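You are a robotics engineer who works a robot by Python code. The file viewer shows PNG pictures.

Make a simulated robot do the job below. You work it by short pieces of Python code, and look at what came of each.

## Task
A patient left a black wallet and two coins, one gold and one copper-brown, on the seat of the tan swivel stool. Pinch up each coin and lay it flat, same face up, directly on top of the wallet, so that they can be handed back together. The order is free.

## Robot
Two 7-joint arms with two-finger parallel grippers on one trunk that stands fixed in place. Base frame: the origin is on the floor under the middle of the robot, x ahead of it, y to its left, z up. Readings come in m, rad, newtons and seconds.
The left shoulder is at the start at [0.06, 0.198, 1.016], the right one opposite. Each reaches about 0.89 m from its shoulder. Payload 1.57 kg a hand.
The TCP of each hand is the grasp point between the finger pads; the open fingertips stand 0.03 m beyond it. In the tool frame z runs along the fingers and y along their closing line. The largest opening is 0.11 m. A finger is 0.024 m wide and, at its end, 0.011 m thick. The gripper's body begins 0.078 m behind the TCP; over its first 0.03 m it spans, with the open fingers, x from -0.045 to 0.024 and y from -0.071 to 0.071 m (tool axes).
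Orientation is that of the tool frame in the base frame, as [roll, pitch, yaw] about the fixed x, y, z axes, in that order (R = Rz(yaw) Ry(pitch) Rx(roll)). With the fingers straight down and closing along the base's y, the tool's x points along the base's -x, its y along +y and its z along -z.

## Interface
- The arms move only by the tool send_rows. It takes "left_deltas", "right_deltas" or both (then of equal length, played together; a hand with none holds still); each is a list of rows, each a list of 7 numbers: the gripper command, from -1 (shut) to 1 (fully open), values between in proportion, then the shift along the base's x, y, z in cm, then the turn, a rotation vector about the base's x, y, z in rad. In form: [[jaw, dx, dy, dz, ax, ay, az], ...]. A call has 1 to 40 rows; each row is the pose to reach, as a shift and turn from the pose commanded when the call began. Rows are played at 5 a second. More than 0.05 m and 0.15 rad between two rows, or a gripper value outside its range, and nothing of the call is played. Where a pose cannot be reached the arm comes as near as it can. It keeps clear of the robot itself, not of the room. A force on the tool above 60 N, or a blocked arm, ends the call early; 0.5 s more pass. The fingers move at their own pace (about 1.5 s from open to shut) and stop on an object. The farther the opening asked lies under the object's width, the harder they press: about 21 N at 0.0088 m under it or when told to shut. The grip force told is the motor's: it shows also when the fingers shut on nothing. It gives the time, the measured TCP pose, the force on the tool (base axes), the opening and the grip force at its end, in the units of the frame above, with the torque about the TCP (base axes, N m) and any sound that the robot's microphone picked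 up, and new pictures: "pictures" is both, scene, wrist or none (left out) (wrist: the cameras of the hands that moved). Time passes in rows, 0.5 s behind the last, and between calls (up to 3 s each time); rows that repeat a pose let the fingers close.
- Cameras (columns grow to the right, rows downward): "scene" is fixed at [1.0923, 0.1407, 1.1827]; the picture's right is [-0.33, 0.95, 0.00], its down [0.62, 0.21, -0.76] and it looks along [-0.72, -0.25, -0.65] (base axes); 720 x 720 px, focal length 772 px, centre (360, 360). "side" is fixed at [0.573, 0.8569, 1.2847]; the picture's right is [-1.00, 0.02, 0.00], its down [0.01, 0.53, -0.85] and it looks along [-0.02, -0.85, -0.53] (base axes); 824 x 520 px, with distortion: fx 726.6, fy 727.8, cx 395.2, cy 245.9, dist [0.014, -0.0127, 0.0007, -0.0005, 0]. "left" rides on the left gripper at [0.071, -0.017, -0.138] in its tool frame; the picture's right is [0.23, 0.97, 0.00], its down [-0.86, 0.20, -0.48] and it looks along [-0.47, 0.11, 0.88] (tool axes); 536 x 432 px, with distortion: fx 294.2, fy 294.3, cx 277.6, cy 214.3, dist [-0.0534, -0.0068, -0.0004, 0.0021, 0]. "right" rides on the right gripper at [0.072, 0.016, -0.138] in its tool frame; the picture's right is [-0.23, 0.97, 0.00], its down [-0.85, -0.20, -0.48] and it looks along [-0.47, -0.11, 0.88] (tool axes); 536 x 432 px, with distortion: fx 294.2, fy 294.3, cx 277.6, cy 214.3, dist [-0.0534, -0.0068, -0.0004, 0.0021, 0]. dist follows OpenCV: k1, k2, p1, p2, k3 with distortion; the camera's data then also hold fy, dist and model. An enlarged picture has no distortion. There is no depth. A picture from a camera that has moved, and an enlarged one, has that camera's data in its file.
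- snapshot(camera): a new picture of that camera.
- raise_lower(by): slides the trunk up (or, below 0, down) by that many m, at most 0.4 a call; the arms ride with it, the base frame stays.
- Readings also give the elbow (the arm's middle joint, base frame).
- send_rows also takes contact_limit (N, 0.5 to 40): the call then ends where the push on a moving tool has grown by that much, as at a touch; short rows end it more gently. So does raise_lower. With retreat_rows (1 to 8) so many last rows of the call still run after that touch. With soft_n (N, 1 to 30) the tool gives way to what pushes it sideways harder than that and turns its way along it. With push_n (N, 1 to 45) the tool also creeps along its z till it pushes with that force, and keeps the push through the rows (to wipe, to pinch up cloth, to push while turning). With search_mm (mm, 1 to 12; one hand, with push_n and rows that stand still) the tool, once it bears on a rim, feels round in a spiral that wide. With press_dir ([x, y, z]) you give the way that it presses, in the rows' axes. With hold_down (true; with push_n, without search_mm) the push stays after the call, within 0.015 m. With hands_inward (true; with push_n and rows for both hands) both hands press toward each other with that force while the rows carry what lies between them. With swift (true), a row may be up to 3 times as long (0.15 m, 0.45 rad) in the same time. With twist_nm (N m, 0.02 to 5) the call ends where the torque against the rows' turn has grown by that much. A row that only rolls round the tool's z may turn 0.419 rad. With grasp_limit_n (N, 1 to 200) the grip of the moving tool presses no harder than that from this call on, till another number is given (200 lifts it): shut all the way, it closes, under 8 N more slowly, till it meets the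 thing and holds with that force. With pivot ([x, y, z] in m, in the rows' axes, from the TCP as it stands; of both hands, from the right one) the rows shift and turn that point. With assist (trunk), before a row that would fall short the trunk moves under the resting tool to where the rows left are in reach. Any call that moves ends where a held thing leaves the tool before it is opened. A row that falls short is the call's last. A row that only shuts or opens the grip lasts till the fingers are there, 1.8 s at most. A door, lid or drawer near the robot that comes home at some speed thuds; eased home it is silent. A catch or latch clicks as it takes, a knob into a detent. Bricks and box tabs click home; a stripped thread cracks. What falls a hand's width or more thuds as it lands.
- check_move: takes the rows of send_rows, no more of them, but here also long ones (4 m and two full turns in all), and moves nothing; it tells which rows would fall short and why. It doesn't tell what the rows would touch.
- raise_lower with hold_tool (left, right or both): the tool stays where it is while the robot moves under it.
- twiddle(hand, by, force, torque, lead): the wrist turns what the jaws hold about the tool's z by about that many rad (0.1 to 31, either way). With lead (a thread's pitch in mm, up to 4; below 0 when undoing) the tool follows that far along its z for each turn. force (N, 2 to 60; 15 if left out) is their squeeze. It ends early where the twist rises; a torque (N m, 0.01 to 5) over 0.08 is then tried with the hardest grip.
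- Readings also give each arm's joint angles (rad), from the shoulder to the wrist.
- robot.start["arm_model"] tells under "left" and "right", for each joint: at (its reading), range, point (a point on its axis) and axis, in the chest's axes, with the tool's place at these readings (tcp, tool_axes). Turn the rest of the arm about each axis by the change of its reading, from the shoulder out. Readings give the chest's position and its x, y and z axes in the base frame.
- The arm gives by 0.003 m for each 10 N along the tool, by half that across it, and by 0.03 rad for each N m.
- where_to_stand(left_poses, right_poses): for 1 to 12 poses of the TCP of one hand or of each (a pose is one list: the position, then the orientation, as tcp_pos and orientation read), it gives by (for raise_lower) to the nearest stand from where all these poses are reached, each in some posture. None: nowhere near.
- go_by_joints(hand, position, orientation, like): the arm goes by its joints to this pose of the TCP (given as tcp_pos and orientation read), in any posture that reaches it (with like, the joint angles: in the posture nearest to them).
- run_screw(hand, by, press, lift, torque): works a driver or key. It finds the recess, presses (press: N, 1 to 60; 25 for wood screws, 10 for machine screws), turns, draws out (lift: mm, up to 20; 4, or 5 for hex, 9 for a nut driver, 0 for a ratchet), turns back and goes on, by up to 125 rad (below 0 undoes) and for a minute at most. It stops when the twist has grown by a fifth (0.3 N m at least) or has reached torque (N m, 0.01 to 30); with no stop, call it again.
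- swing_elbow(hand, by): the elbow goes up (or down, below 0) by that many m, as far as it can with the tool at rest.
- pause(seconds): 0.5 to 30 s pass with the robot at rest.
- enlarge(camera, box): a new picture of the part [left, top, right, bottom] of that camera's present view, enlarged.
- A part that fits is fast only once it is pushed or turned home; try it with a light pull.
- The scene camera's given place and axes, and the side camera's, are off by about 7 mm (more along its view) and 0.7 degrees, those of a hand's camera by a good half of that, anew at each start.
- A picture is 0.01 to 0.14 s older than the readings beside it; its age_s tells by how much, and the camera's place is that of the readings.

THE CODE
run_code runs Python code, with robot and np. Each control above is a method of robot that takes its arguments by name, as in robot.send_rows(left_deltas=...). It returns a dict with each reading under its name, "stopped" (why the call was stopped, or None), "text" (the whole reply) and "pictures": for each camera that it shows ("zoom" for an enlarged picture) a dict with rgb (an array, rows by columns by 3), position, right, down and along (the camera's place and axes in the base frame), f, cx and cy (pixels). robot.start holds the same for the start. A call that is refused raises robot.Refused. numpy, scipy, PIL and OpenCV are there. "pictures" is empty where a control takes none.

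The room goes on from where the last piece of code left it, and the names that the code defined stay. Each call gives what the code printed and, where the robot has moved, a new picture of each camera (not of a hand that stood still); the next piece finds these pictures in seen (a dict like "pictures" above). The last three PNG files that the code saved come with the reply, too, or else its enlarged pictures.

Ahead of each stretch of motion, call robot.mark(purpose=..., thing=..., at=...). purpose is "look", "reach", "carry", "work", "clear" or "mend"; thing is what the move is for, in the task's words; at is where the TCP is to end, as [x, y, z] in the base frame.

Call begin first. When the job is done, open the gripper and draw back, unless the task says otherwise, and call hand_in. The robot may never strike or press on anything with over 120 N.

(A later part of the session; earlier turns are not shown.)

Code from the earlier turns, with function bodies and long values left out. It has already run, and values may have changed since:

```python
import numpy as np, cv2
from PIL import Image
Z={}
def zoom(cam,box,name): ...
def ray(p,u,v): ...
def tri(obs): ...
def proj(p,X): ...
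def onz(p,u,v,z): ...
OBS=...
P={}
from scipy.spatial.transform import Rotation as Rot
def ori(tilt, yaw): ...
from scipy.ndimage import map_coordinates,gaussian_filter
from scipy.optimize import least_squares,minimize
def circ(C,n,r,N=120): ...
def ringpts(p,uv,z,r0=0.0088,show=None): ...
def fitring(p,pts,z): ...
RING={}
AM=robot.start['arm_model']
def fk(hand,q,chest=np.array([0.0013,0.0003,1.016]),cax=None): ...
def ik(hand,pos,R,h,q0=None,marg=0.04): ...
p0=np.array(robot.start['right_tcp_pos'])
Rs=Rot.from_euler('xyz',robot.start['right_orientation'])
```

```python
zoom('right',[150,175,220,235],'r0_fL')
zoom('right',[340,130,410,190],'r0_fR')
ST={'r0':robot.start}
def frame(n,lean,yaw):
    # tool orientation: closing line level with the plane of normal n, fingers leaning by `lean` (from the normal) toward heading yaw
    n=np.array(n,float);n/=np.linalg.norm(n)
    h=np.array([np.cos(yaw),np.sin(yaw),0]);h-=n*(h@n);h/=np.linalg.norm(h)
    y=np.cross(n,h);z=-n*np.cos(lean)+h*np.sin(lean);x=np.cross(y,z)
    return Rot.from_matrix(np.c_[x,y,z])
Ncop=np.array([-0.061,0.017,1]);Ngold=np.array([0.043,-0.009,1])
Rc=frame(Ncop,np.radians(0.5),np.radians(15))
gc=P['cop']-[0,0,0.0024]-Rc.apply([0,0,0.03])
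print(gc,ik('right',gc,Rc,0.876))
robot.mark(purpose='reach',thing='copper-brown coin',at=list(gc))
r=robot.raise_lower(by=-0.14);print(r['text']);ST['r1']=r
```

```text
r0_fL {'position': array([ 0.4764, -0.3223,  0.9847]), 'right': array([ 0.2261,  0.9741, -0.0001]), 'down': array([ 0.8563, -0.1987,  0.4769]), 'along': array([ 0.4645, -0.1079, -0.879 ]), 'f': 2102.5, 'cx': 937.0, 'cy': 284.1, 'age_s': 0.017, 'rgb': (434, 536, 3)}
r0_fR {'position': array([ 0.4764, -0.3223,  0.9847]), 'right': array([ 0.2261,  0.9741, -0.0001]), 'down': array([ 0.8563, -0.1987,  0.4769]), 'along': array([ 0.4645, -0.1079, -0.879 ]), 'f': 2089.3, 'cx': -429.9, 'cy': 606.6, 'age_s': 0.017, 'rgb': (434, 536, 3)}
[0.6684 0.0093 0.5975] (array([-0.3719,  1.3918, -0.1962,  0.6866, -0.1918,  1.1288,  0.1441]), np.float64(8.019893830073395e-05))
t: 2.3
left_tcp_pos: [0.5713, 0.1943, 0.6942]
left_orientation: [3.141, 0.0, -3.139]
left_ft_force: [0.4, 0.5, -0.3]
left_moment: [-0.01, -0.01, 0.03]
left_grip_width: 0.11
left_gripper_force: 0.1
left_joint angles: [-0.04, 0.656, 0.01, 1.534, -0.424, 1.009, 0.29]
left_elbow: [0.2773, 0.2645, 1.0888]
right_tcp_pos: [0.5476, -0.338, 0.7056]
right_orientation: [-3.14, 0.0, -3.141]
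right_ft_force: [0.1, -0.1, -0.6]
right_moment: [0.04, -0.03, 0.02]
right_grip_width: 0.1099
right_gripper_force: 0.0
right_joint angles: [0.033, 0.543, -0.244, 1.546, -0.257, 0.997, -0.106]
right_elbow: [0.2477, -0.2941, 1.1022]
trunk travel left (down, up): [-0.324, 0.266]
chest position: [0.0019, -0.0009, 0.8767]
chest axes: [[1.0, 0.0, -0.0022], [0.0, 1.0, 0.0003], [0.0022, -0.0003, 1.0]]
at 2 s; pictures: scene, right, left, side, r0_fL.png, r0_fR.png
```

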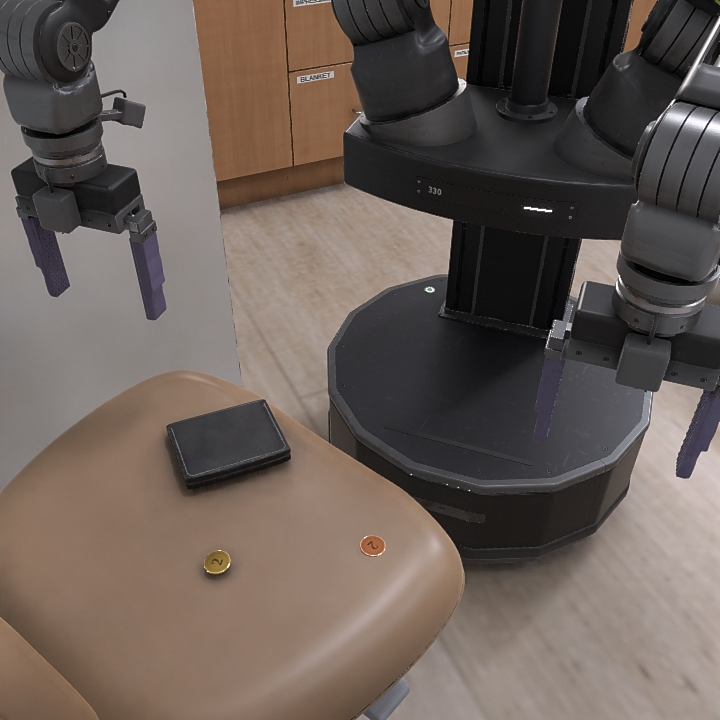

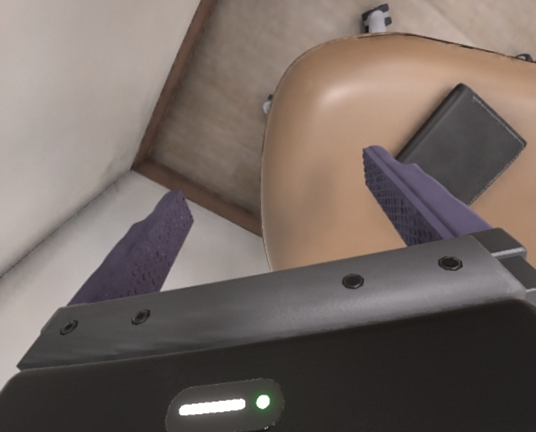

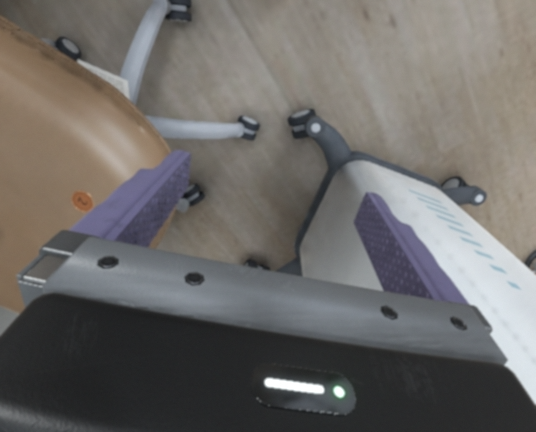

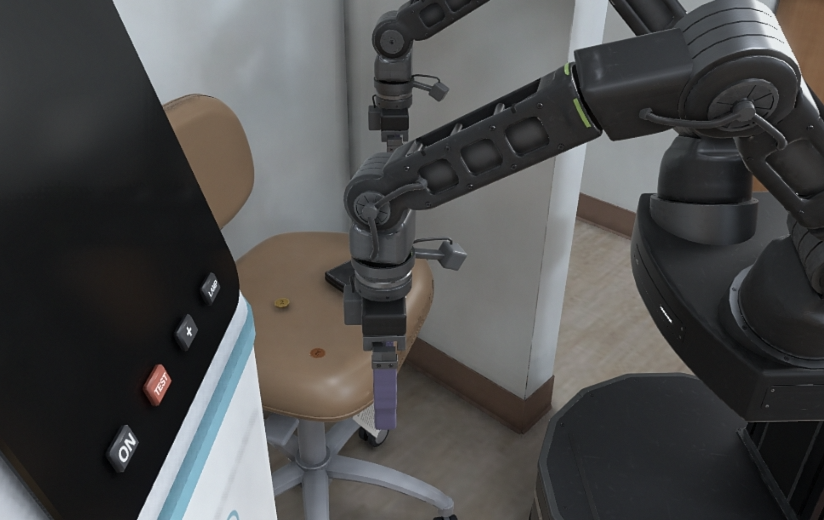

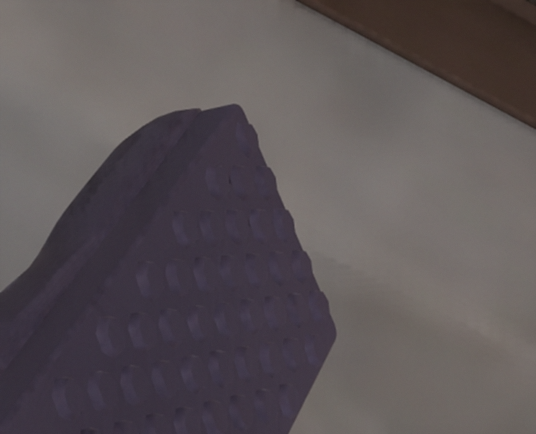

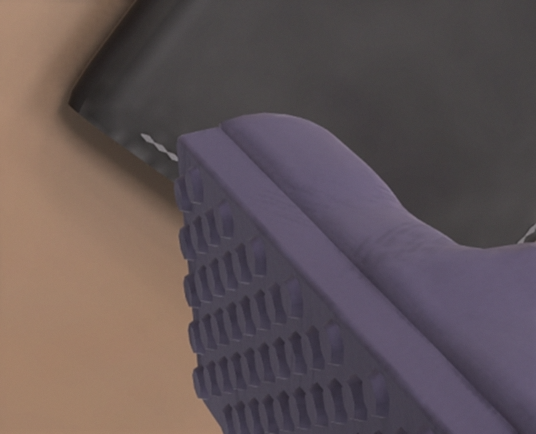

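```python
zoom('right',[410,70,536,200],'r1_wal')
zoom('scene',[30,220,190,340],'sc1_rf')
cur={'p':np.array(r['right_tcp_pos']),'R':Rot.from_euler('xyz',r['right_orientation']),'j':1.0}
def jaw(w): return 2*w/0.11-1
def mkrows(pts,R,j,N,ease=True,jspan=(0,1)):
    # Bezier curve from the commanded pose through control points pts
    C=[cur['p']]+[np.array(a,float) for a in pts];rv=(R*cur['R'].inv()).as_rotvec();rows=[]
    for i in range(1,N+1):
        t=i/N;s=(1-np.cos(np.pi*t))/2 if ease else t
        B=list(C)
        while len(B)>1:B=[(1-s)*a+s*b for a,b in zip(B,B[1:])]
        tj=np.clip((t-jspan[0])/(jspan[1]-jspan[0]),0,1)
        rows.append([float(cur['j']+(j-cur['j'])*tj)]+[float(a) for a in (B[0]-cur['p'])*100]+[float(a) for a in rv*s])
    return rows
def show(r):
    print('\n'.join(l for l in r['text'].split('\n') if not l.startswith('left') and not l.startswith('chest axes') and not l.startswith('trunk')))
def go(pts,R=None,j=None,N=8,ease=True,jspan=(0,1),**kw):
    R=cur['R'] if R is None else R;j=cur['j'] if j is None else j
    rows=mkrows(pts,R,j,N,ease,jspan)
    c=robot.check_move(right_deltas=rows)['text']
    if 'every row is in reach' not in c:
        print('NOT MOVED',c);return None
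    r=robot.send_rows(right_deltas=rows,**kw);show(r)
    cur['j']=j
    if r['stopped']:
        cur['p']=np.array(r['right_tcp_pos'])
    else: cur['p']=np.array(pts[-1],float)
    cur['R']=R
    return r
hov=gc+[0,0,0.028]
robot.mark(purpose='reach',thing='copper-brown coin',at=list(gc))
r=go([[0.655,-0.03,0.70],hov],Rc,jaw(0.038),N=18,jspan=(0,0.8));ST['r2']=r
if r:
    zoom('right',[215,110,345,215],'r2_cop')
    zoom('scene',[312,470,432,590],'sc2')
    zoom('side',[268,305,368,375],'sd2')
```

```text
r1_wal {'position': array([ 0.4768, -0.3216,  0.8448]), 'right': array([ 0.2263,  0.974 , -0.0002]), 'down': array([ 0.856 , -0.1988,  0.4773]), 'along': array([ 0.4648, -0.1082, -0.8787]), 'f': 912.1, 'cx': -366.9, 'cy': 478.4, 'age_s': 0.033, 'rgb': (434, 536, 3)}
sc1_rf {'position': array([1.0923, 0.1407, 1.1827]), 'right': array([-0.3257,  0.9455,  0.    ]), 'down': array([ 0.6153,  0.2119, -0.7593]), 'along': array([-0.7179, -0.2473, -0.6507]), 'f': 3474.7, 'cx': 1485.0, 'cy': 720.0, 'age_s': 0.113, 'rgb': (720, 720, 3)}
t: 7.0
right_tcp_pos: [0.6681, 0.01, 0.6254]
right_orientation: [-3.114, 0.061, -2.881]
right_ft_force: [0.1, -0.3, 0.6]
right_moment: [0.02, 0.02, -0.01]
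right_grip_width: 0.0376
right_gripper_force: 0.1
right_joint angles: [-0.361, 1.314, -0.108, 0.738, -0.283, 1.157, 0.183]
right_elbow: [0.3496, -0.1149, 0.9526]
right joints allow a turn about the tool's z of: [2.967, -3.316]
chest position: [0.0019, 0.0002, 0.8765]
r2_cop {'position': array([0.5858, 0.0069, 0.7596]), 'right': array([-0.0294,  0.9995, -0.0139]), 'down': array([0.8443, 0.0323, 0.535 ]), 'along': array([ 0.5351,  0.004 , -0.8447]), 'f': 1202.1, 'cx': 258.6, 'cy': 430.6, 'age_s': 0.038, 'rgb': (434, 536, 3)}
sc2 {'position': array([1.0923, 0.1407, 1.1827]), 'right': array([-0.3257,  0.9455,  0.    ]), 'down': array([ 0.6153,  0.2119, -0.7593]), 'along': array([-0.7179, -0.2473, -0.6507]), 'f': 4632.9, 'cx': 288.0, 'cy': -660.0, 'age_s': 0.093, 'rgb': (720, 720, 3)}
sd2 {'position': array([0.573 , 0.8569, 1.2847]), 'right': array([-0.9998,  0.0213,  0.    ]), 'down': array([ 0.0112,  0.5267, -0.85  ]), 'along': array([-0.0181, -0.8498, -0.5268]), 'f': 5381.1, 'cx': 983.0, 'cy': -436.4, 'age_s': 0.063, 'rgb': (517, 824, 3)}
at 8 s; pictures: scene, right, side, r2_cop.png, sc2.png, sd2.png
```

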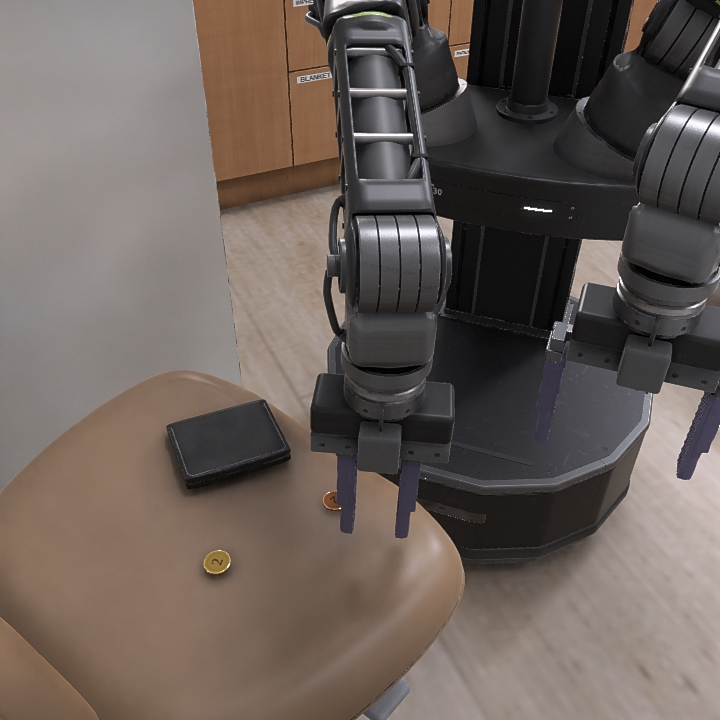

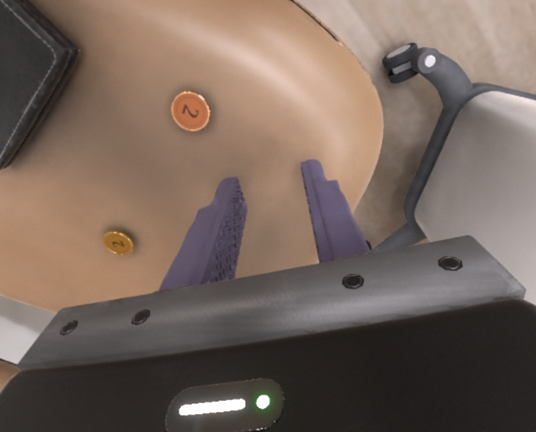

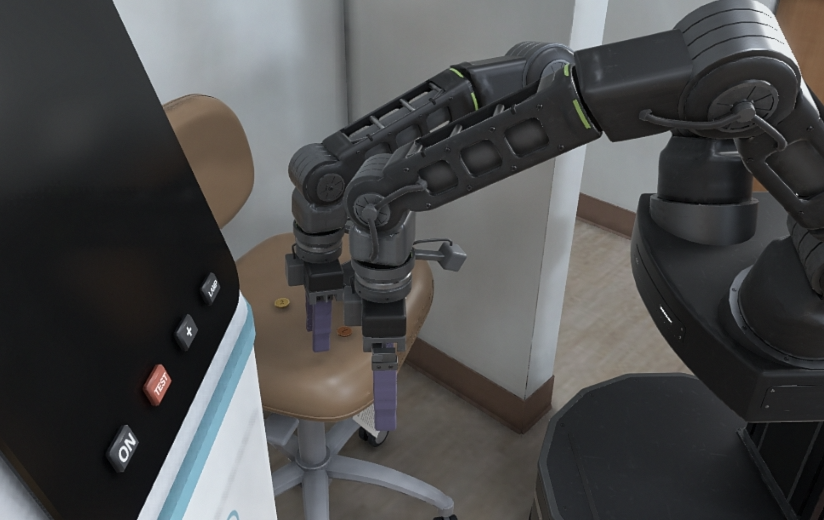

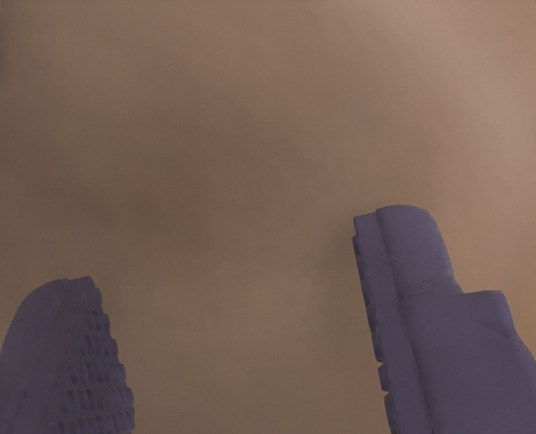

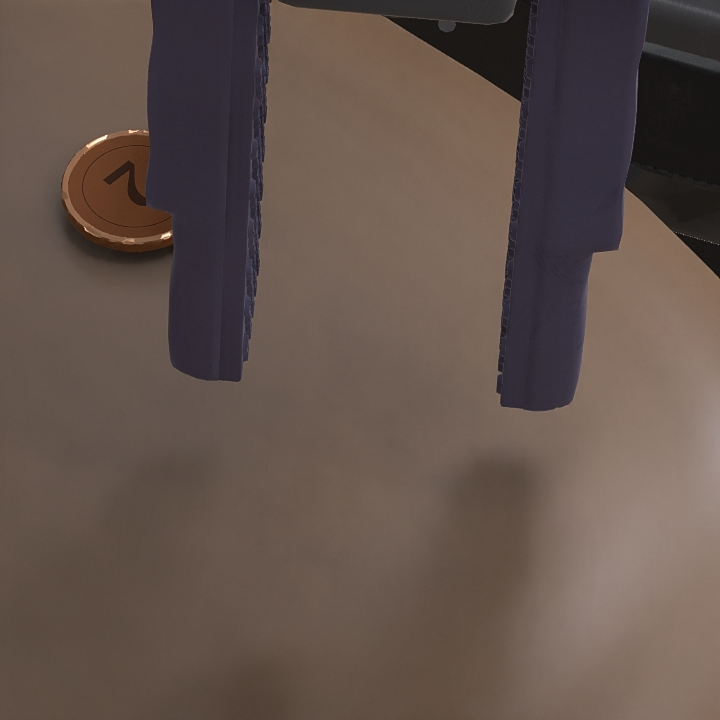

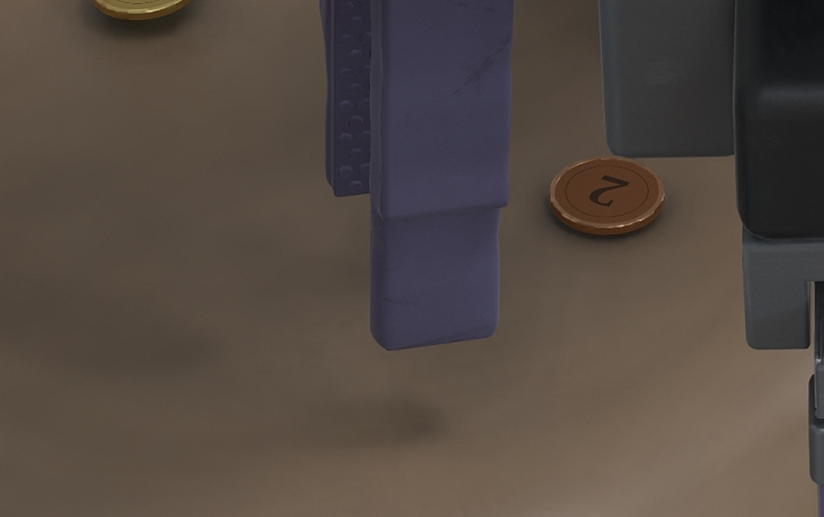

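```python
zoom('right',[0,0,110,175],'r2_wal')
zoom('scene',[157,502,277,622],'sc2_gold')
zoom('scene',[150,370,310,530],'sc2_wal')
zoom('right',[151,76,231,146],'r2_c')
zoom('right',[83,212,153,272],'r2_g')
print(np.abs(Z['sc2_gold']['rgb'].astype(int)-Z['sc_gold']['rgb']).mean())
```

```text
r2_wal {'position': array([0.5859, 0.0069, 0.7595]), 'right': array([-0.0295,  0.9995, -0.0138]), 'down': array([0.8444, 0.0323, 0.5348]), 'along': array([ 0.5349,  0.0041, -0.8449]), 'f': 621.7, 'cx': 685.4, 'cy': 518.7, 'age_s': 0.031, 'rgb': (434, 536, 3)}
sc2_gold {'position': array([1.0923, 0.1407, 1.1827]), 'right': array([-0.3257,  0.9455,  0.    ]), 'down': array([ 0.6153,  0.2119, -0.7593]), 'along': array([-0.7179, -0.2473, -0.6507]), 'f': 4632.9, 'cx': 1218.0, 'cy': -852.0, 'age_s': 0.09, 'rgb': (720, 720, 3)}
sc2_wal {'position': array([1.0923, 0.1407, 1.1827]), 'right': array([-0.3257,  0.9455,  0.    ]), 'down': array([ 0.6153,  0.2119, -0.7593]), 'along': array([-0.7179, -0.2473, -0.6507]), 'f': 3474.7, 'cx': 945.0, 'cy': -45.0, 'age_s': 0.082, 'rgb': (720, 720, 3)}
r2_c {'position': array([0.5859, 0.0069, 0.7596]), 'right': array([-0.0294,  0.9995, -0.0138]), 'down': array([0.8444, 0.0323, 0.5348]), 'along': array([ 0.5349,  0.0041, -0.8449]), 'f': 1744.7, 'cx': 793.1, 'cy': 840.8, 'age_s': 0.034, 'rgb': (434, 536, 3)}
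r2_g {'position': array([0.5859, 0.0069, 0.7595]), 'right': array([-0.0295,  0.9995, -0.0138]), 'down': array([0.8444, 0.0323, 0.5347]), 'along': array([ 0.5349,  0.0041, -0.8449]), 'f': 2060.0, 'cx': 1414.9, 'cy': 16.1, 'age_s': 0.033, 'rgb': (434, 536, 3)}
10.875358796296297
at 13 s; pictures: sc2_wal.png, r2_c.png, r2_g.png
```

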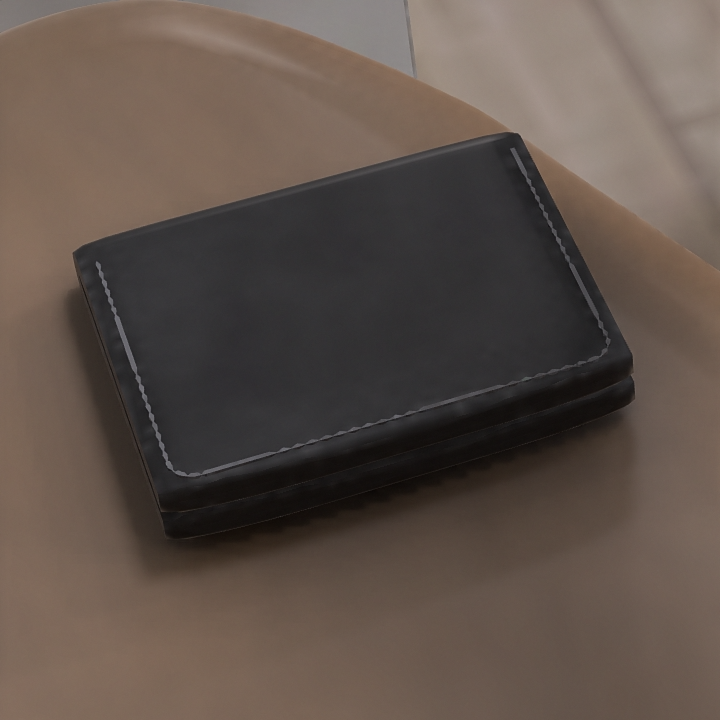

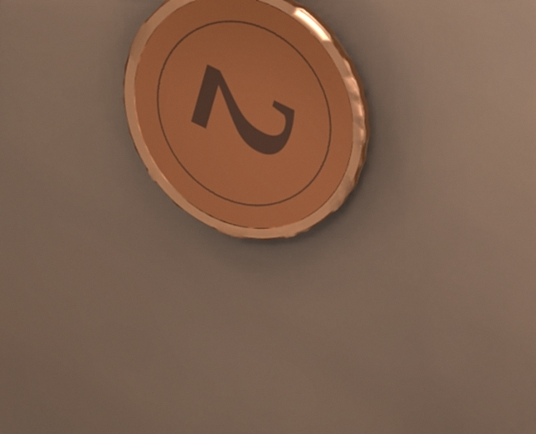

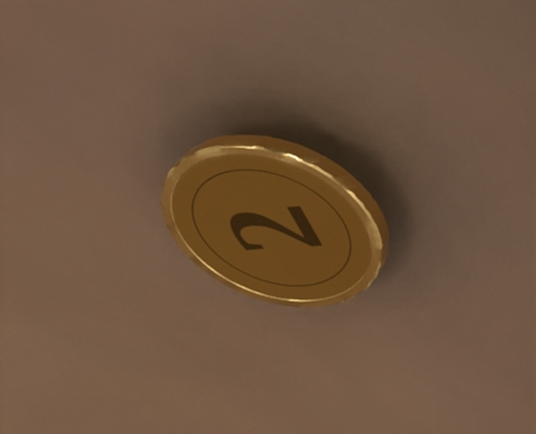

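View /workdir/runs/start0/r2_wal.png

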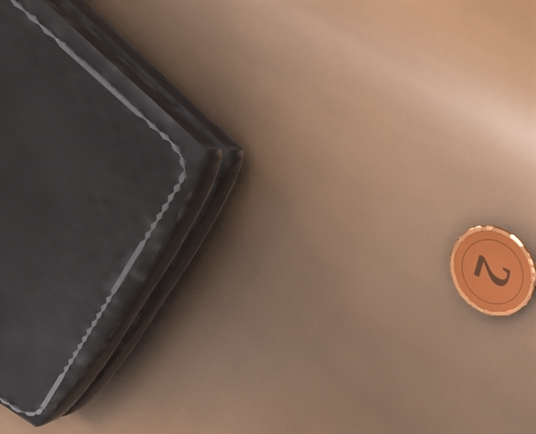

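View /workdir/runs/start0/r1_wal.png

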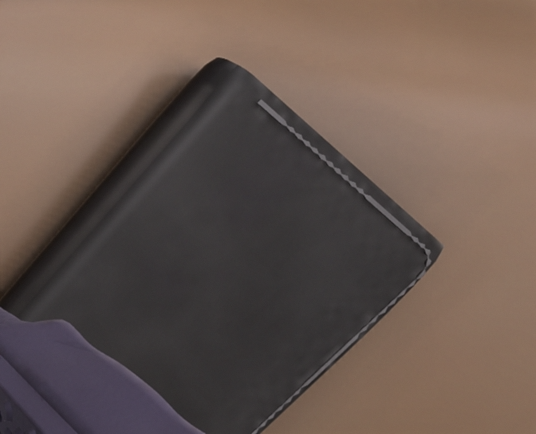

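View /workdir/runs/start0/sc1_rf.png

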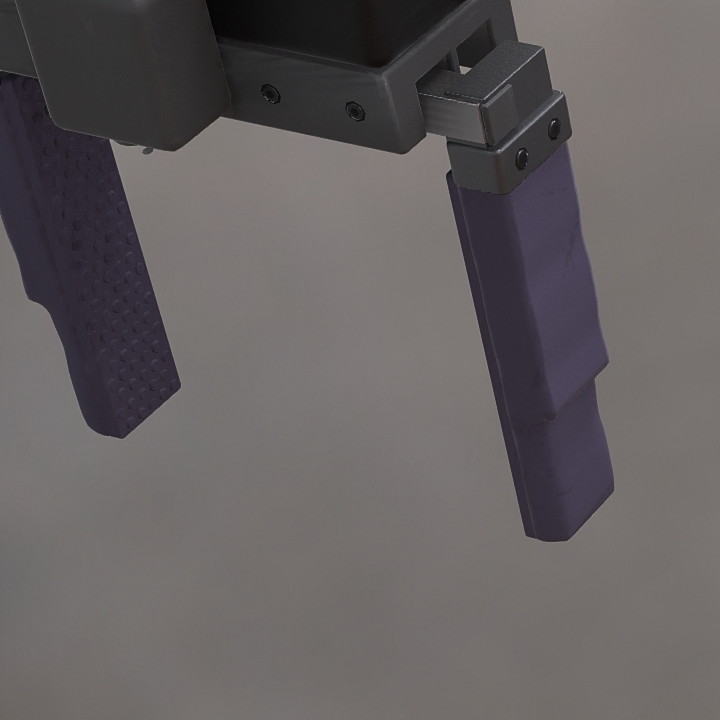

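```python
zoom('right',[140,62,230,142],'r2_c2')
print(onz(seen['right'],190.5,110.5,0.57) if 'right' in seen else None,onz(Z['r2_c'],244,113,0.57))
for n,uv,z in [('r2_c',(244,113),.570),('r2_c2',None,.570),('r2_g',(271.5,227.5),.573),('sd2',(607.5,191),.570),('sc2_gold',(361,358),.573)]:
    if uv is None: uv=proj(Z[n],onz(Z['r2_c'],244,113,z))
    pts=ringpts(Z[n],uv,z);RING[n]=pts
    x,sd=fitring(Z[n],pts,z);print(n,x[:4],'r',round(x[4]*1000,3),sd)
def ringobs(n,z):
    x,_=fitring(Z[n],RING[n],z);C=np.array([x[0],x[1],z])
    return tuple(proj(Z[n],C)),x[4]/np.linalg.norm(C-Z[n]['position'])
RO={'gold':[(n,)+ringobs(n,.573) for n in ['sc_gold','sd_gold','l_gold','r2_g']],
'cop':[(n,)+ringobs(n,.57) for n in ['sc_cop','sd_cop','l_cop','r_cop']],
'cop2':[(n,)+ringobs(n,.57) for n in ['r2_c','sd2']]}
PO={k:OBS[k] for k in ['wA','wB','wC','wD']}
PO['wA']=PO['wA']+[('r1_wal',258.5,101)]
PO['wC']=PO['wC']+[('r1_wal',429,256),('r2_wal',183,167)]
PO['wD']=PO['wD']+[('r2_wal',33,414)]
PO['cop2']=[('sc2',136,187)]
def tp(r): return np.array(r['right_tcp_pos']),Rot.from_euler('xyz',r['right_orientation']),r['right_grip_width']
FO=[('r0_fL','r0',1,-1,238,104),('r0_fL','r0',-1,-1,335,335),('r0_fR','r0',1,1,178,136),('r2_cop','r2',1,-1,90,277),('r2_cop','r2',1,1,353,217),
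('sc2','r2',-1,-1,241,381),('sc2','r2',-1,1,501,406),('sc1_rf','r1',-1,-1,122,438),('sc1_rf','r1',1,-1,181,388),('sc1_rf','r1',-1,1,526,537),('sc_rf','r0',-1,1,242,541),('sd2','r2',-1,-1,335,196)]
P['cop2']=onz(Z['r2_c'],244,113,0.57)
CAMS=['sc','sd','l','r']
def camof(n): return [i for i,c in enumerate(CAMS) if n.startswith(c)][0]
def corr(p,x):
    A=np.c_[p['right'],p['down'],p['along']];q=dict(p)
    q['position']=p['position']+A@x[:3];B=A@Rot.from_rotvec(x[3:6]).as_matrix()
    q['right'],q['down'],q['along']=B.T;return q
def ba(verbose=True):
    names=sorted(set(RO)|set(PO))
    def f(x):
        res=[];cx=x[:24].reshape(4,6);a,b,c,rg,rc=x[24:29];X=dict(zip(names,x[29:].reshape(-1,3)))
        for i,s in enumerate([1,1,.55,.55]): res+=list(cx[i]/(np.array([.004,.004,.008,.008,.008,.008])*s))
        res+=[(a-.011)/.002,(b-.0005)/.001,(c-.03)/.0005]
        def e(n,Xw,uv,sig):
            p=corr(Z[n],cx[camof(n)]);d=np.linalg.norm(Xw-p['position'])
            return list((proj(p,Xw)-uv)/p['f']*d/sig),d
        for k,os in RO.items():
            for n,uv,ang in os:
                r_,d=e(n,X[k],uv,.0005);res+=r_
                res.append((((rg if k.startswith('gold') else rc)/d)/ang-1)/.003)
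        for k,os in PO.items():
            for n,u,v in os: res+=e(n,X[k],(u,v),.001 if k in('wC','wD') else .0006)[0]
        for n,s,sx,sy,u,v in FO:
            p_,R_,w=tp(ST[s]);res+=e(n,p_+R_.apply([sx*a,sy*(w/2+b),c]),(u,v),.0003 if n[0]=='r' else .0006)[0]
        return np.array(res)
    x0=np.r_[np.zeros(24),.011,.0005,.03,.00875,.00875,np.concatenate([P[k] for k in names])]
    s=least_squares(f,x0,x_scale=1e-3,loss='soft_l1',f_scale=2)
    sd=np.sqrt(np.diag(np.linalg.inv(s.jac.T@s.jac)))
    if verbose: print(s.x[:24].reshape(4,6),s.x[24:29]*1000,'rms',np.sqrt(np.mean(s.fun**2)),'max',np.abs(s.fun).max())
    for i,k in enumerate(names):
        P[k]=s.x[29+3*i:32+3*i];print(k,P[k],sd[29+3*i:32+3*i]*1000)
    return s.x
XB=ba()
```

```text
r2_c2 {'position': array([0.5859, 0.0069, 0.7596]), 'right': array([-0.0294,  0.9995, -0.0138]), 'down': array([0.8444, 0.0323, 0.5348]), 'along': array([ 0.5349,  0.0041, -0.8449]), 'f': 1513.2, 'cx': 757.2, 'cy': 807.6, 'age_s': 0.032, 'rgb': (434, 536, 3)}
[ 0.6304 -0.0496  0.57  ] [ 0.6201 -0.0508  0.57  ]
r2_c [ 0.6203 -0.0509 -0.0333 -0.0047] r 8.76 0.005997117644801498
r2_c2 [ 0.6198 -0.0508  0.1567  0.2234] r 10.16 0.30528237381358214
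r2_g [ 0.7381 -0.1236  0.0442 -0.008 ] r 8.805 0.009146802872373115
sd2 [ 0.6337 -0.0451 -0.0339 -0.0043] r 8.74 0.03413134166992017
sc2_gold [ 0.7354 -0.1229  0.0391 -0.0075] r 8.961 0.012886208853742835
[[ 0.0027  0.0068  0.0116  0.0002 -0.007  -0.0137]
 [ 0.0004  0.0009 -0.005  -0.0008  0.0003 -0.0013]
 [ 0.     -0.0001 -0.0028 -0.0006 -0.0013 -0.0006]
 [ 0.0049  0.0003  0.0047 -0.0005 -0.0022  0.0008]] [11.5677  0.641  29.9102  8.7751  8.7914] rms 1.991377729351508 max 18.25749703960431
cop [0.672  0.0086 0.5677] [0.4336 0.501  0.8403]
cop2 [ 0.6307 -0.0464  0.5659] [1.5685 0.6399 0.9988]
gold [ 0.7397 -0.1184  0.5705] [0.4132 0.4811 0.7995]
wA [ 0.5443 -0.1629  0.5809] [0.3969 0.428  0.7494]
wB [ 0.6148 -0.2365  0.5828] [0.5202 0.5434 0.8693]
wC [ 0.5991 -0.113   0.5827] [0.4807 0.4731 0.8168]
wD [ 0.6672 -0.1846  0.5842] [0.551  1.0584 1.1833]
at 13 s; pictures: r2_c2.png
```

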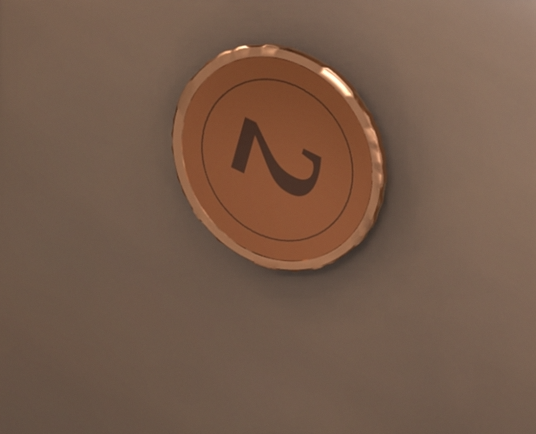

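```python
print('wal pic',onz(Z['r2_wal'],493,271,0.57),'c',onz(Z['r2_c'],244,113,0.57),'c2',onz(Z['r2_c2'],277.5,160,0.57))
def findcop(p,guess,z,rad=0.03):
    hsv=cv2.cvtColor(p['rgb'],cv2.COLOR_RGB2HSV)
    m=((hsv[...,1]>135)&(hsv[...,0]<14)&(hsv[...,2]>70)).astype(np.uint8)
    cs,_=cv2.findContours(m,cv2.RETR_EXTERNAL,cv2.CHAIN_APPROX_NONE)
    c=max(cs,key=cv2.contourArea);e=cv2.fitEllipse(c);return e[0]
for i in range(3):
    r=robot.enlarge(camera='right',box=[120,30,240,140]);p=r['pictures']['zoom']
    uv=findcop(p,None,.57);print(r.get('t'),r['text'][:100],uv,onz(p,*uv,.57))
Image.fromarray(p['rgb']).save('w.png')
r=robot.snapshot(camera='scene');Image.fromarray(r['pictures']['scene']['rgb']).save('w2.png')
```

```text
wal pic [ 0.6232 -0.0503  0.57  ] c [ 0.6201 -0.0508  0.57  ] c2 [ 0.6183 -0.051   0.57  ]
None 3.67 times; it has an f, cx and cy of its own (298.3912658691406, 244.241943359375) [ 0.6181 -0.0511  0.57  ]
None 3.67 times; it has an f, cx and cy of its own (298.37347412109375, 244.25669860839844) [ 0.6181 -0.0511  0.57  ]
None 3.67 times; it has an f, cx and cy of its own (298.40704345703125, 244.2349090576172) [ 0.6181 -0.0511  0.57  ]
at 13 s; pictures: w.png, w2.png
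```

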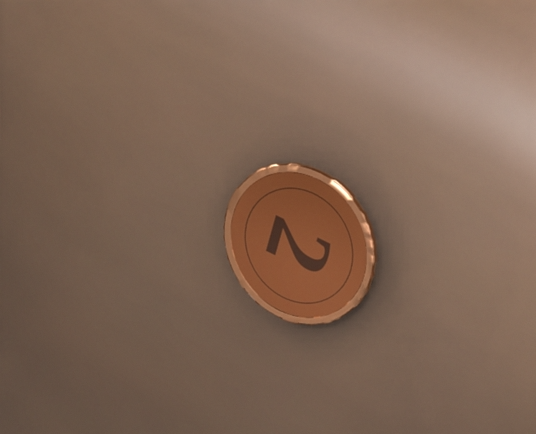

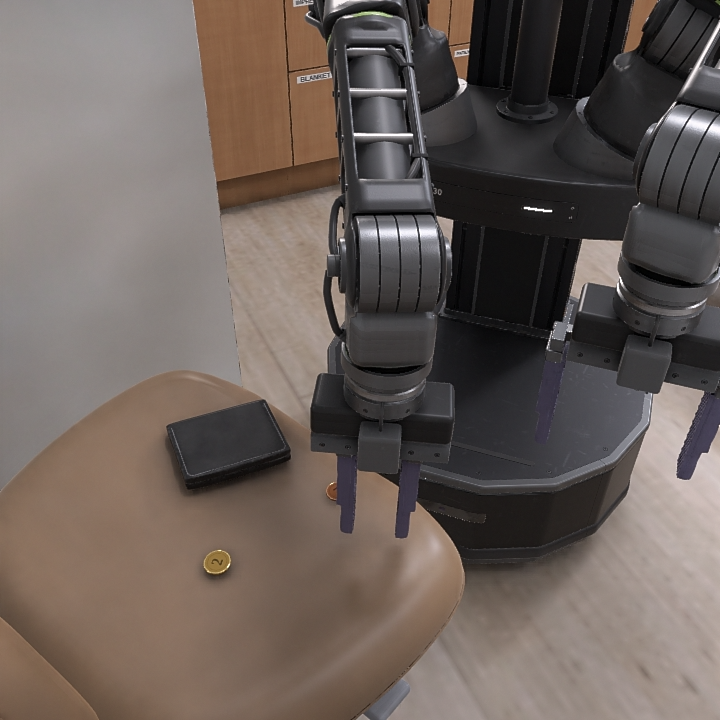

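```python
zoom('right',[140,62,230,142],'r3_c')
zoom('scene',[290,440,410,560],'sc3')
pts=ringpts(Z['r3_c'],(277.5,160),.57);RING['r3_c']=pts;print(fitring(Z['r3_c'],pts,.57))
RO['cop2']=[('r3_c',)+ringobs('r3_c',.57)];PO.pop('cop2')
P['cop2']=onz(Z['r3_c'],277.5,160,.57)
XB=ba()
def cc(n): return corr(Z[n],XB[:24].reshape(4,6)[camof(n)])
print(proj(cc('sc3'),P['cop2']))
im=Z['sc3']['rgb'].copy()
for q in proj(cc('sc3'),circ(P['cop2'],[-.033,-.005,1],.0121)): cv2.circle(im,tuple(int(a) for a in q),1,(0,255,0),-1)
Image.fromarray(im).save('sc3.png')
```

```text
r3_c {'position': array([0.5859, 0.0069, 0.7596]), 'right': array([-0.0294,  0.9995, -0.0138]), 'down': array([0.8444, 0.0323, 0.5348]), 'along': array([ 0.5349,  0.0041, -0.8449]), 'f': 1513.2, 'cx': 757.2, 'cy': 807.6, 'age_s': 0.032, 'rgb': (434, 536, 3)}
sc3 {'position': array([1.0923, 0.1407, 1.1827]), 'right': array([-0.3257,  0.9455,  0.    ]), 'down': array([ 0.6153,  0.2119, -0.7593]), 'along': array([-0.7179, -0.2473, -0.6507]), 'f': 4632.9, 'cx': 420.0, 'cy': -480.0, 'age_s': 0.112, 'rgb': (720, 720, 3)}
(array([ 0.6185, -0.0511, -0.0358, -0.0072,  0.0088]), np.float64(0.007611894302977925))
[[ 0.0029  0.0064  0.0112 -0.0006 -0.0071 -0.0132]
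 [-0.0003  0.0013 -0.005  -0.0006  0.0007  0.0013]
 [ 0.0003  0.0001 -0.0027 -0.0017 -0.0024  0.0007]
 [ 0.0051  0.0001  0.0038 -0.0016 -0.0027  0.0013]] [11.6666  0.7899 29.9028  8.782   8.7777] rms 0.7685667549877524 max 3.321543425371573
cop [0.6724 0.0087 0.5681] [0.4243 0.506  0.8358]
cop2 [ 0.6207 -0.0464  0.5666] [0.4994 0.5241 0.988 ]
gold [ 0.7398 -0.1186  0.5708] [0.4052 0.4782 0.7888]
wA [ 0.5444 -0.1626  0.5811] [0.3871 0.4262 0.7523]
wB [ 0.6149 -0.2364  0.583 ] [0.517  0.5438 0.8692]
wC [ 0.5992 -0.1129  0.5831] [0.4605 0.4757 0.8166]
wD [ 0.6672 -0.1849  0.5844] [0.5347 1.0139 1.1388]
[285.6528 302.0944]
at 13 s; pictures: r3_c.png, sc3.png
```

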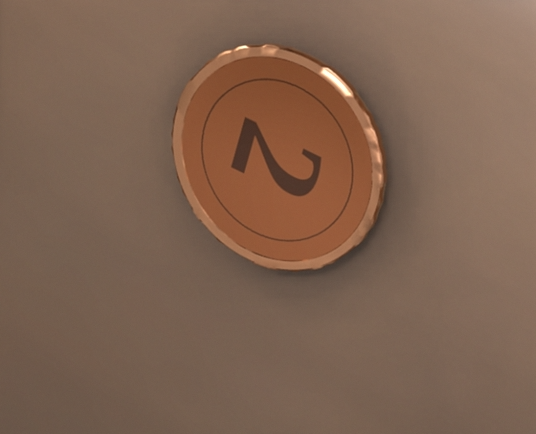

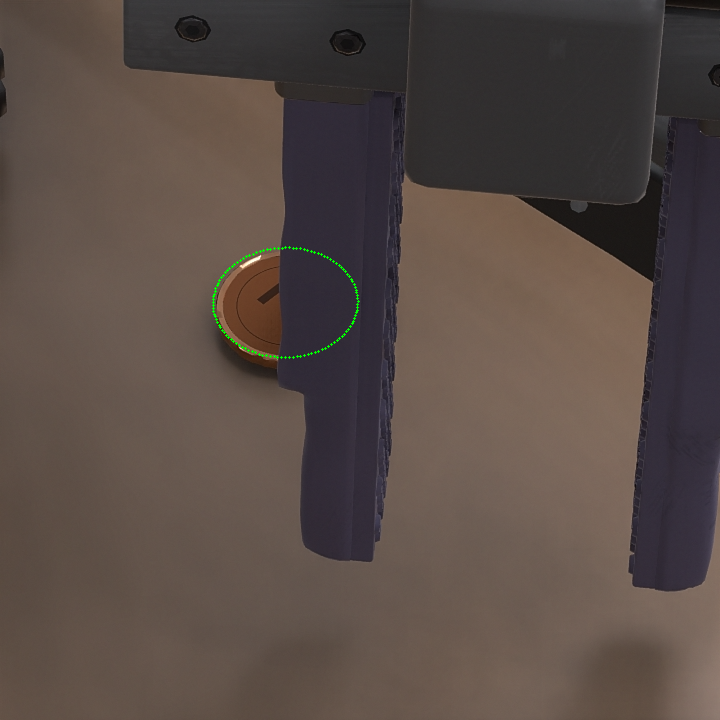

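```python
Ncop=np.array([-0.035,-0.006,1])
Rc=frame(Ncop,0,np.radians(15))
gc=P['cop2']-[0,0,0.0024]-Rc.apply([0,0,0.03])
robot.mark(purpose='reach',thing='copper-brown coin',at=list(gc))
r=go([gc+[0.004,0.004,0.028],gc+[0,0,0.011]],Rc,N=8);ST['r4']=r
zoom('right',[205,115,335,220],'r4_c')
zoom('scene',[280,430,400,550],'sc4')
for n in ['r4_c','sc4']:
    uv=findcop(Z[n],None,0);print(n,uv,proj(cc(n),P['cop2']),onz(cc(n),*uv,P['cop2'][2]))
```

```text
t: 15.3
right_tcp_pos: [0.6202, -0.0461, 0.6046]
right_orientation: [-3.141, 0.032, -2.878]
right_ft_force: [0.1, -0.9, 0.1]
right_moment: [0.01, 0.04, 0.02]
right_grip_width: 0.0376
right_gripper_force: 0.0
right_joint angles: [-0.305, 1.077, -0.12, 1.21, -0.291, 0.93, 0.161]
right_elbow: [0.3377, -0.1593, 1.0109]
right joints allow a turn about the tool's z of: [3.316, -3.491]
chest position: [0.0019, 0.0001, 0.8765]
r4_c {'position': array([ 0.5414, -0.0498,  0.7407]), 'right': array([-0.0342,  0.9994,  0.0076]), 'down': array([0.8631, 0.0257, 0.5045]), 'along': array([ 0.504 ,  0.0238, -0.8634]), 'f': 1202.1, 'cx': 300.0, 'cy': 410.1, 'age_s': 0.029, 'rgb': (434, 536, 3)}
sc4 {'position': array([1.0923, 0.1407, 1.1827]), 'right': array([-0.3257,  0.9455,  0.    ]), 'down': array([ 0.6153,  0.2119, -0.7593]), 'along': array([-0.7179, -0.2473, -0.6507]), 'f': 4632.9, 'cx': 480.0, 'cy': -420.0, 'age_s': 0.087, 'rgb': (720, 720, 3)}
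r4_c (277.89007568359375, 231.23995971679688) [266.0023 283.2159] [ 0.6121 -0.0448  0.5666]
sc4 (361.5347595214844, 329.97760009765625) [345.6528 362.0944] [ 0.6133 -0.0464  0.5666]
at 16 s; pictures: scene, right, side, r4_c.png, sc4.png
```

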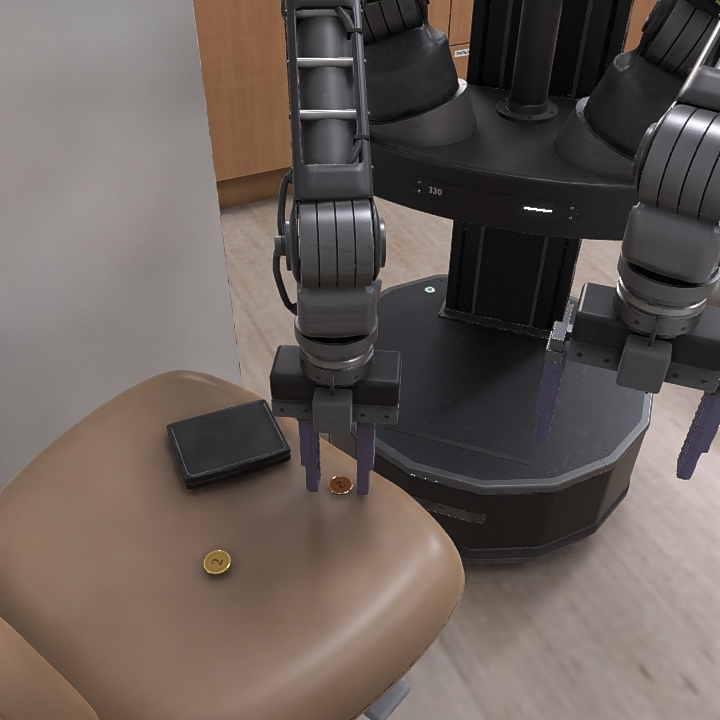

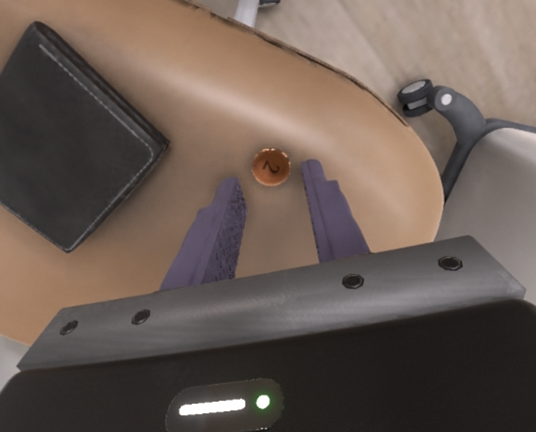

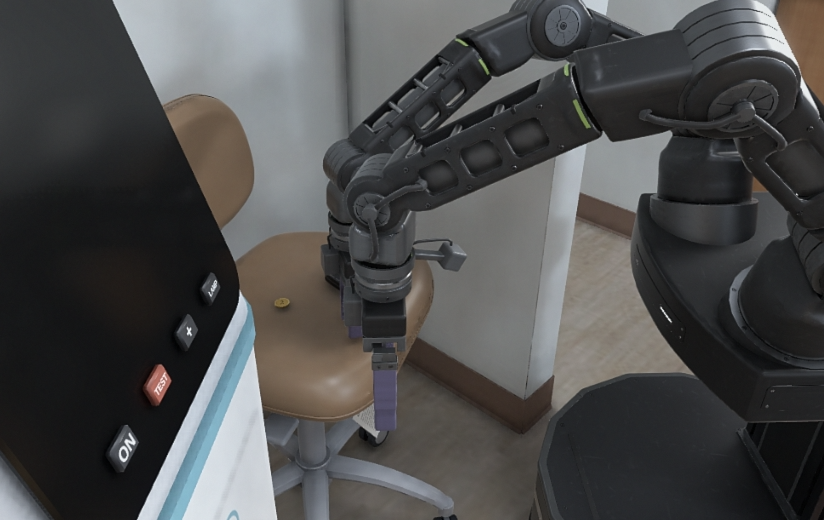

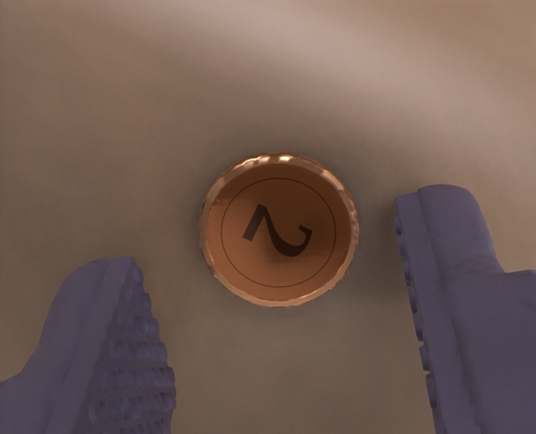

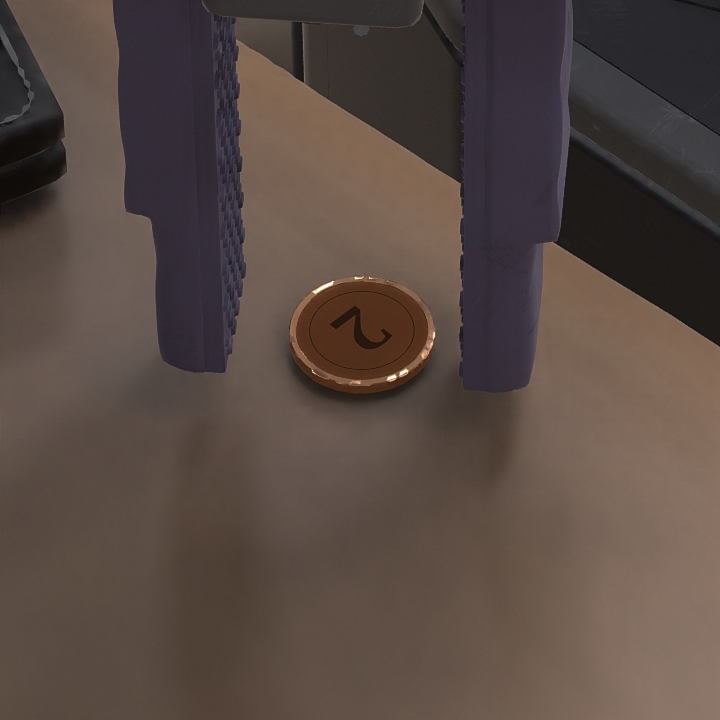

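```python
XR=XB[18:24]
def copnow(p):
    q=corr(p,XR);uv=findcop(p,None,0);X=onz(q,*uv,0.566)
    return onz(q,*uv,0.5660+0.036*(X[0]-0.612))
p=robot.enlarge(camera='right',box=[200,75,360,205])['pictures']['zoom'];Z['r5_c']=p
X=copnow(p);d=(X-np.array([0.6123,-0.0448,0.566]));print('coin',X,d)
assert np.linalg.norm(d)<0.03
v=d/np.linalg.norm(d)*0.0027 if np.linalg.norm(d)>0.0015 else np.array([-0.0012,0,0])
T=X+v*2.5
gc=T-[0,0.0005,0.0024]-Rc.apply([0,0,0.03])
robot.mark(purpose='reach',thing='copper-brown coin',at=list(gc))
D=(gc-cur['p'])*100;j=cur['j']
rows=[[j,D[0]*.35,D[1]*.35,D[2]*.15,0,0,0],[j,D[0]*.7,D[1]*.7,D[2]*.4,0,0,0],[j,D[0]*.95,D[1]*.95,D[2]*.65,0,0,0]]+[[j,D[0],D[1],D[2]+h,0,0,0] for h in (0.2,0.08,-0.02,-0.12,-0.2)]
rows=[[float(a) for a in w] for w in rows]
r=robot.send_rows(right_deltas=rows,contact_limit=3,pictures='wrist');show(r);ST['r5']=r
p_,R_,w=tp(r);X=copnow(r['pictures']['right']);loc=R_.inv().apply(X-p_);print('coin',X,'in tool',loc)
if abs(loc[0])<0.009 and abs(loc[1])<0.006 and loc[2]<0.030:
    jc=jaw(0.0195)
    r=robot.send_rows(right_deltas=[[jc,0,0,0,0,0,0]]*2);show(r);ST['r6']=r
    cur['j']=jc
cur['p']=np.array(r['right_tcp_pos'])
zoom('right',[205,135,335,240],'r6_c')
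zoom('scene',[290,420,410,540],'sc6')
```

```text
coin [ 0.6016 -0.0465  0.5656] [-0.0107 -0.0017 -0.0004]
t: 21.0
right_tcp_pos: [0.5934, -0.0473, 0.5948]
right_orientation: [-3.139, 0.032, -2.876]
right_ft_force: [-0.4, 0.4, -0.6]
right_moment: [-0.03, -0.03, -0.02]
right_grip_width: 0.0376
right_gripper_force: 0.0
right_joint angles: [-0.326, 1.026, -0.136, 1.361, -0.304, 0.836, 0.197]
right_elbow: [0.3283, -0.1613, 1.0271]
right joints allow a turn about the tool's z of: [3.491, -3.491]
chest position: [0.0018, 0.0001, 0.8764]
stopped in row 8 (right hand): the force on the tool changed by as much as was asked; the commanded pose now lies on the row's line, as far along as the tool got
coin [ 0.5993 -0.0467  0.5655] in tool [-0.0049 -0.0009  0.0294]
t: 21.9
right_tcp_pos: [0.5932, -0.0473, 0.595]
right_orientation: [-3.139, 0.032, -2.876]
right_ft_force: [-1.0, 0.0, 0.3]
right_mean force: [-0.02, 0.0, 0.04]
right_moment: [0.0, -0.03, 0.01]
right_grip_width: 0.0236
right_gripper_force: 8.5
right_joint angles: [-0.326, 1.026, -0.136, 1.36, -0.304, 0.838, 0.197]
right_elbow: [0.3283, -0.1613, 1.0271]
right joints allow a turn about the tool's z of: [3.491, -3.491]
chest position: [0.0018, 0.0001, 0.8765]
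r6_c {'position': array([ 0.5148, -0.0517,  0.7304]), 'right': array([-0.0344,  0.9994,  0.0064]), 'down': array([0.863 , 0.0265, 0.5045]), 'along': array([ 0.5039,  0.0228, -0.8634]), 'f': 1204.8, 'cx': 299.9, 'cy': 327.6, 'age_s': 0.034, 'rgb': (434, 536, 3)}
sc6 {'position': array([1.0923, 0.1407, 1.1827]), 'right': array([-0.3257,  0.9455,  0.    ]), 'down': array([ 0.6153,  0.2119, -0.7593]), 'along': array([-0.7179, -0.2473, -0.6507]), 'f': 4632.9, 'cx': 420.0, 'cy': -360.0, 'age_s': 0.081, 'rgb': (720, 720, 3)}
at 22 s; pictures: scene, right, side, r6_c.png, sc6.png
```

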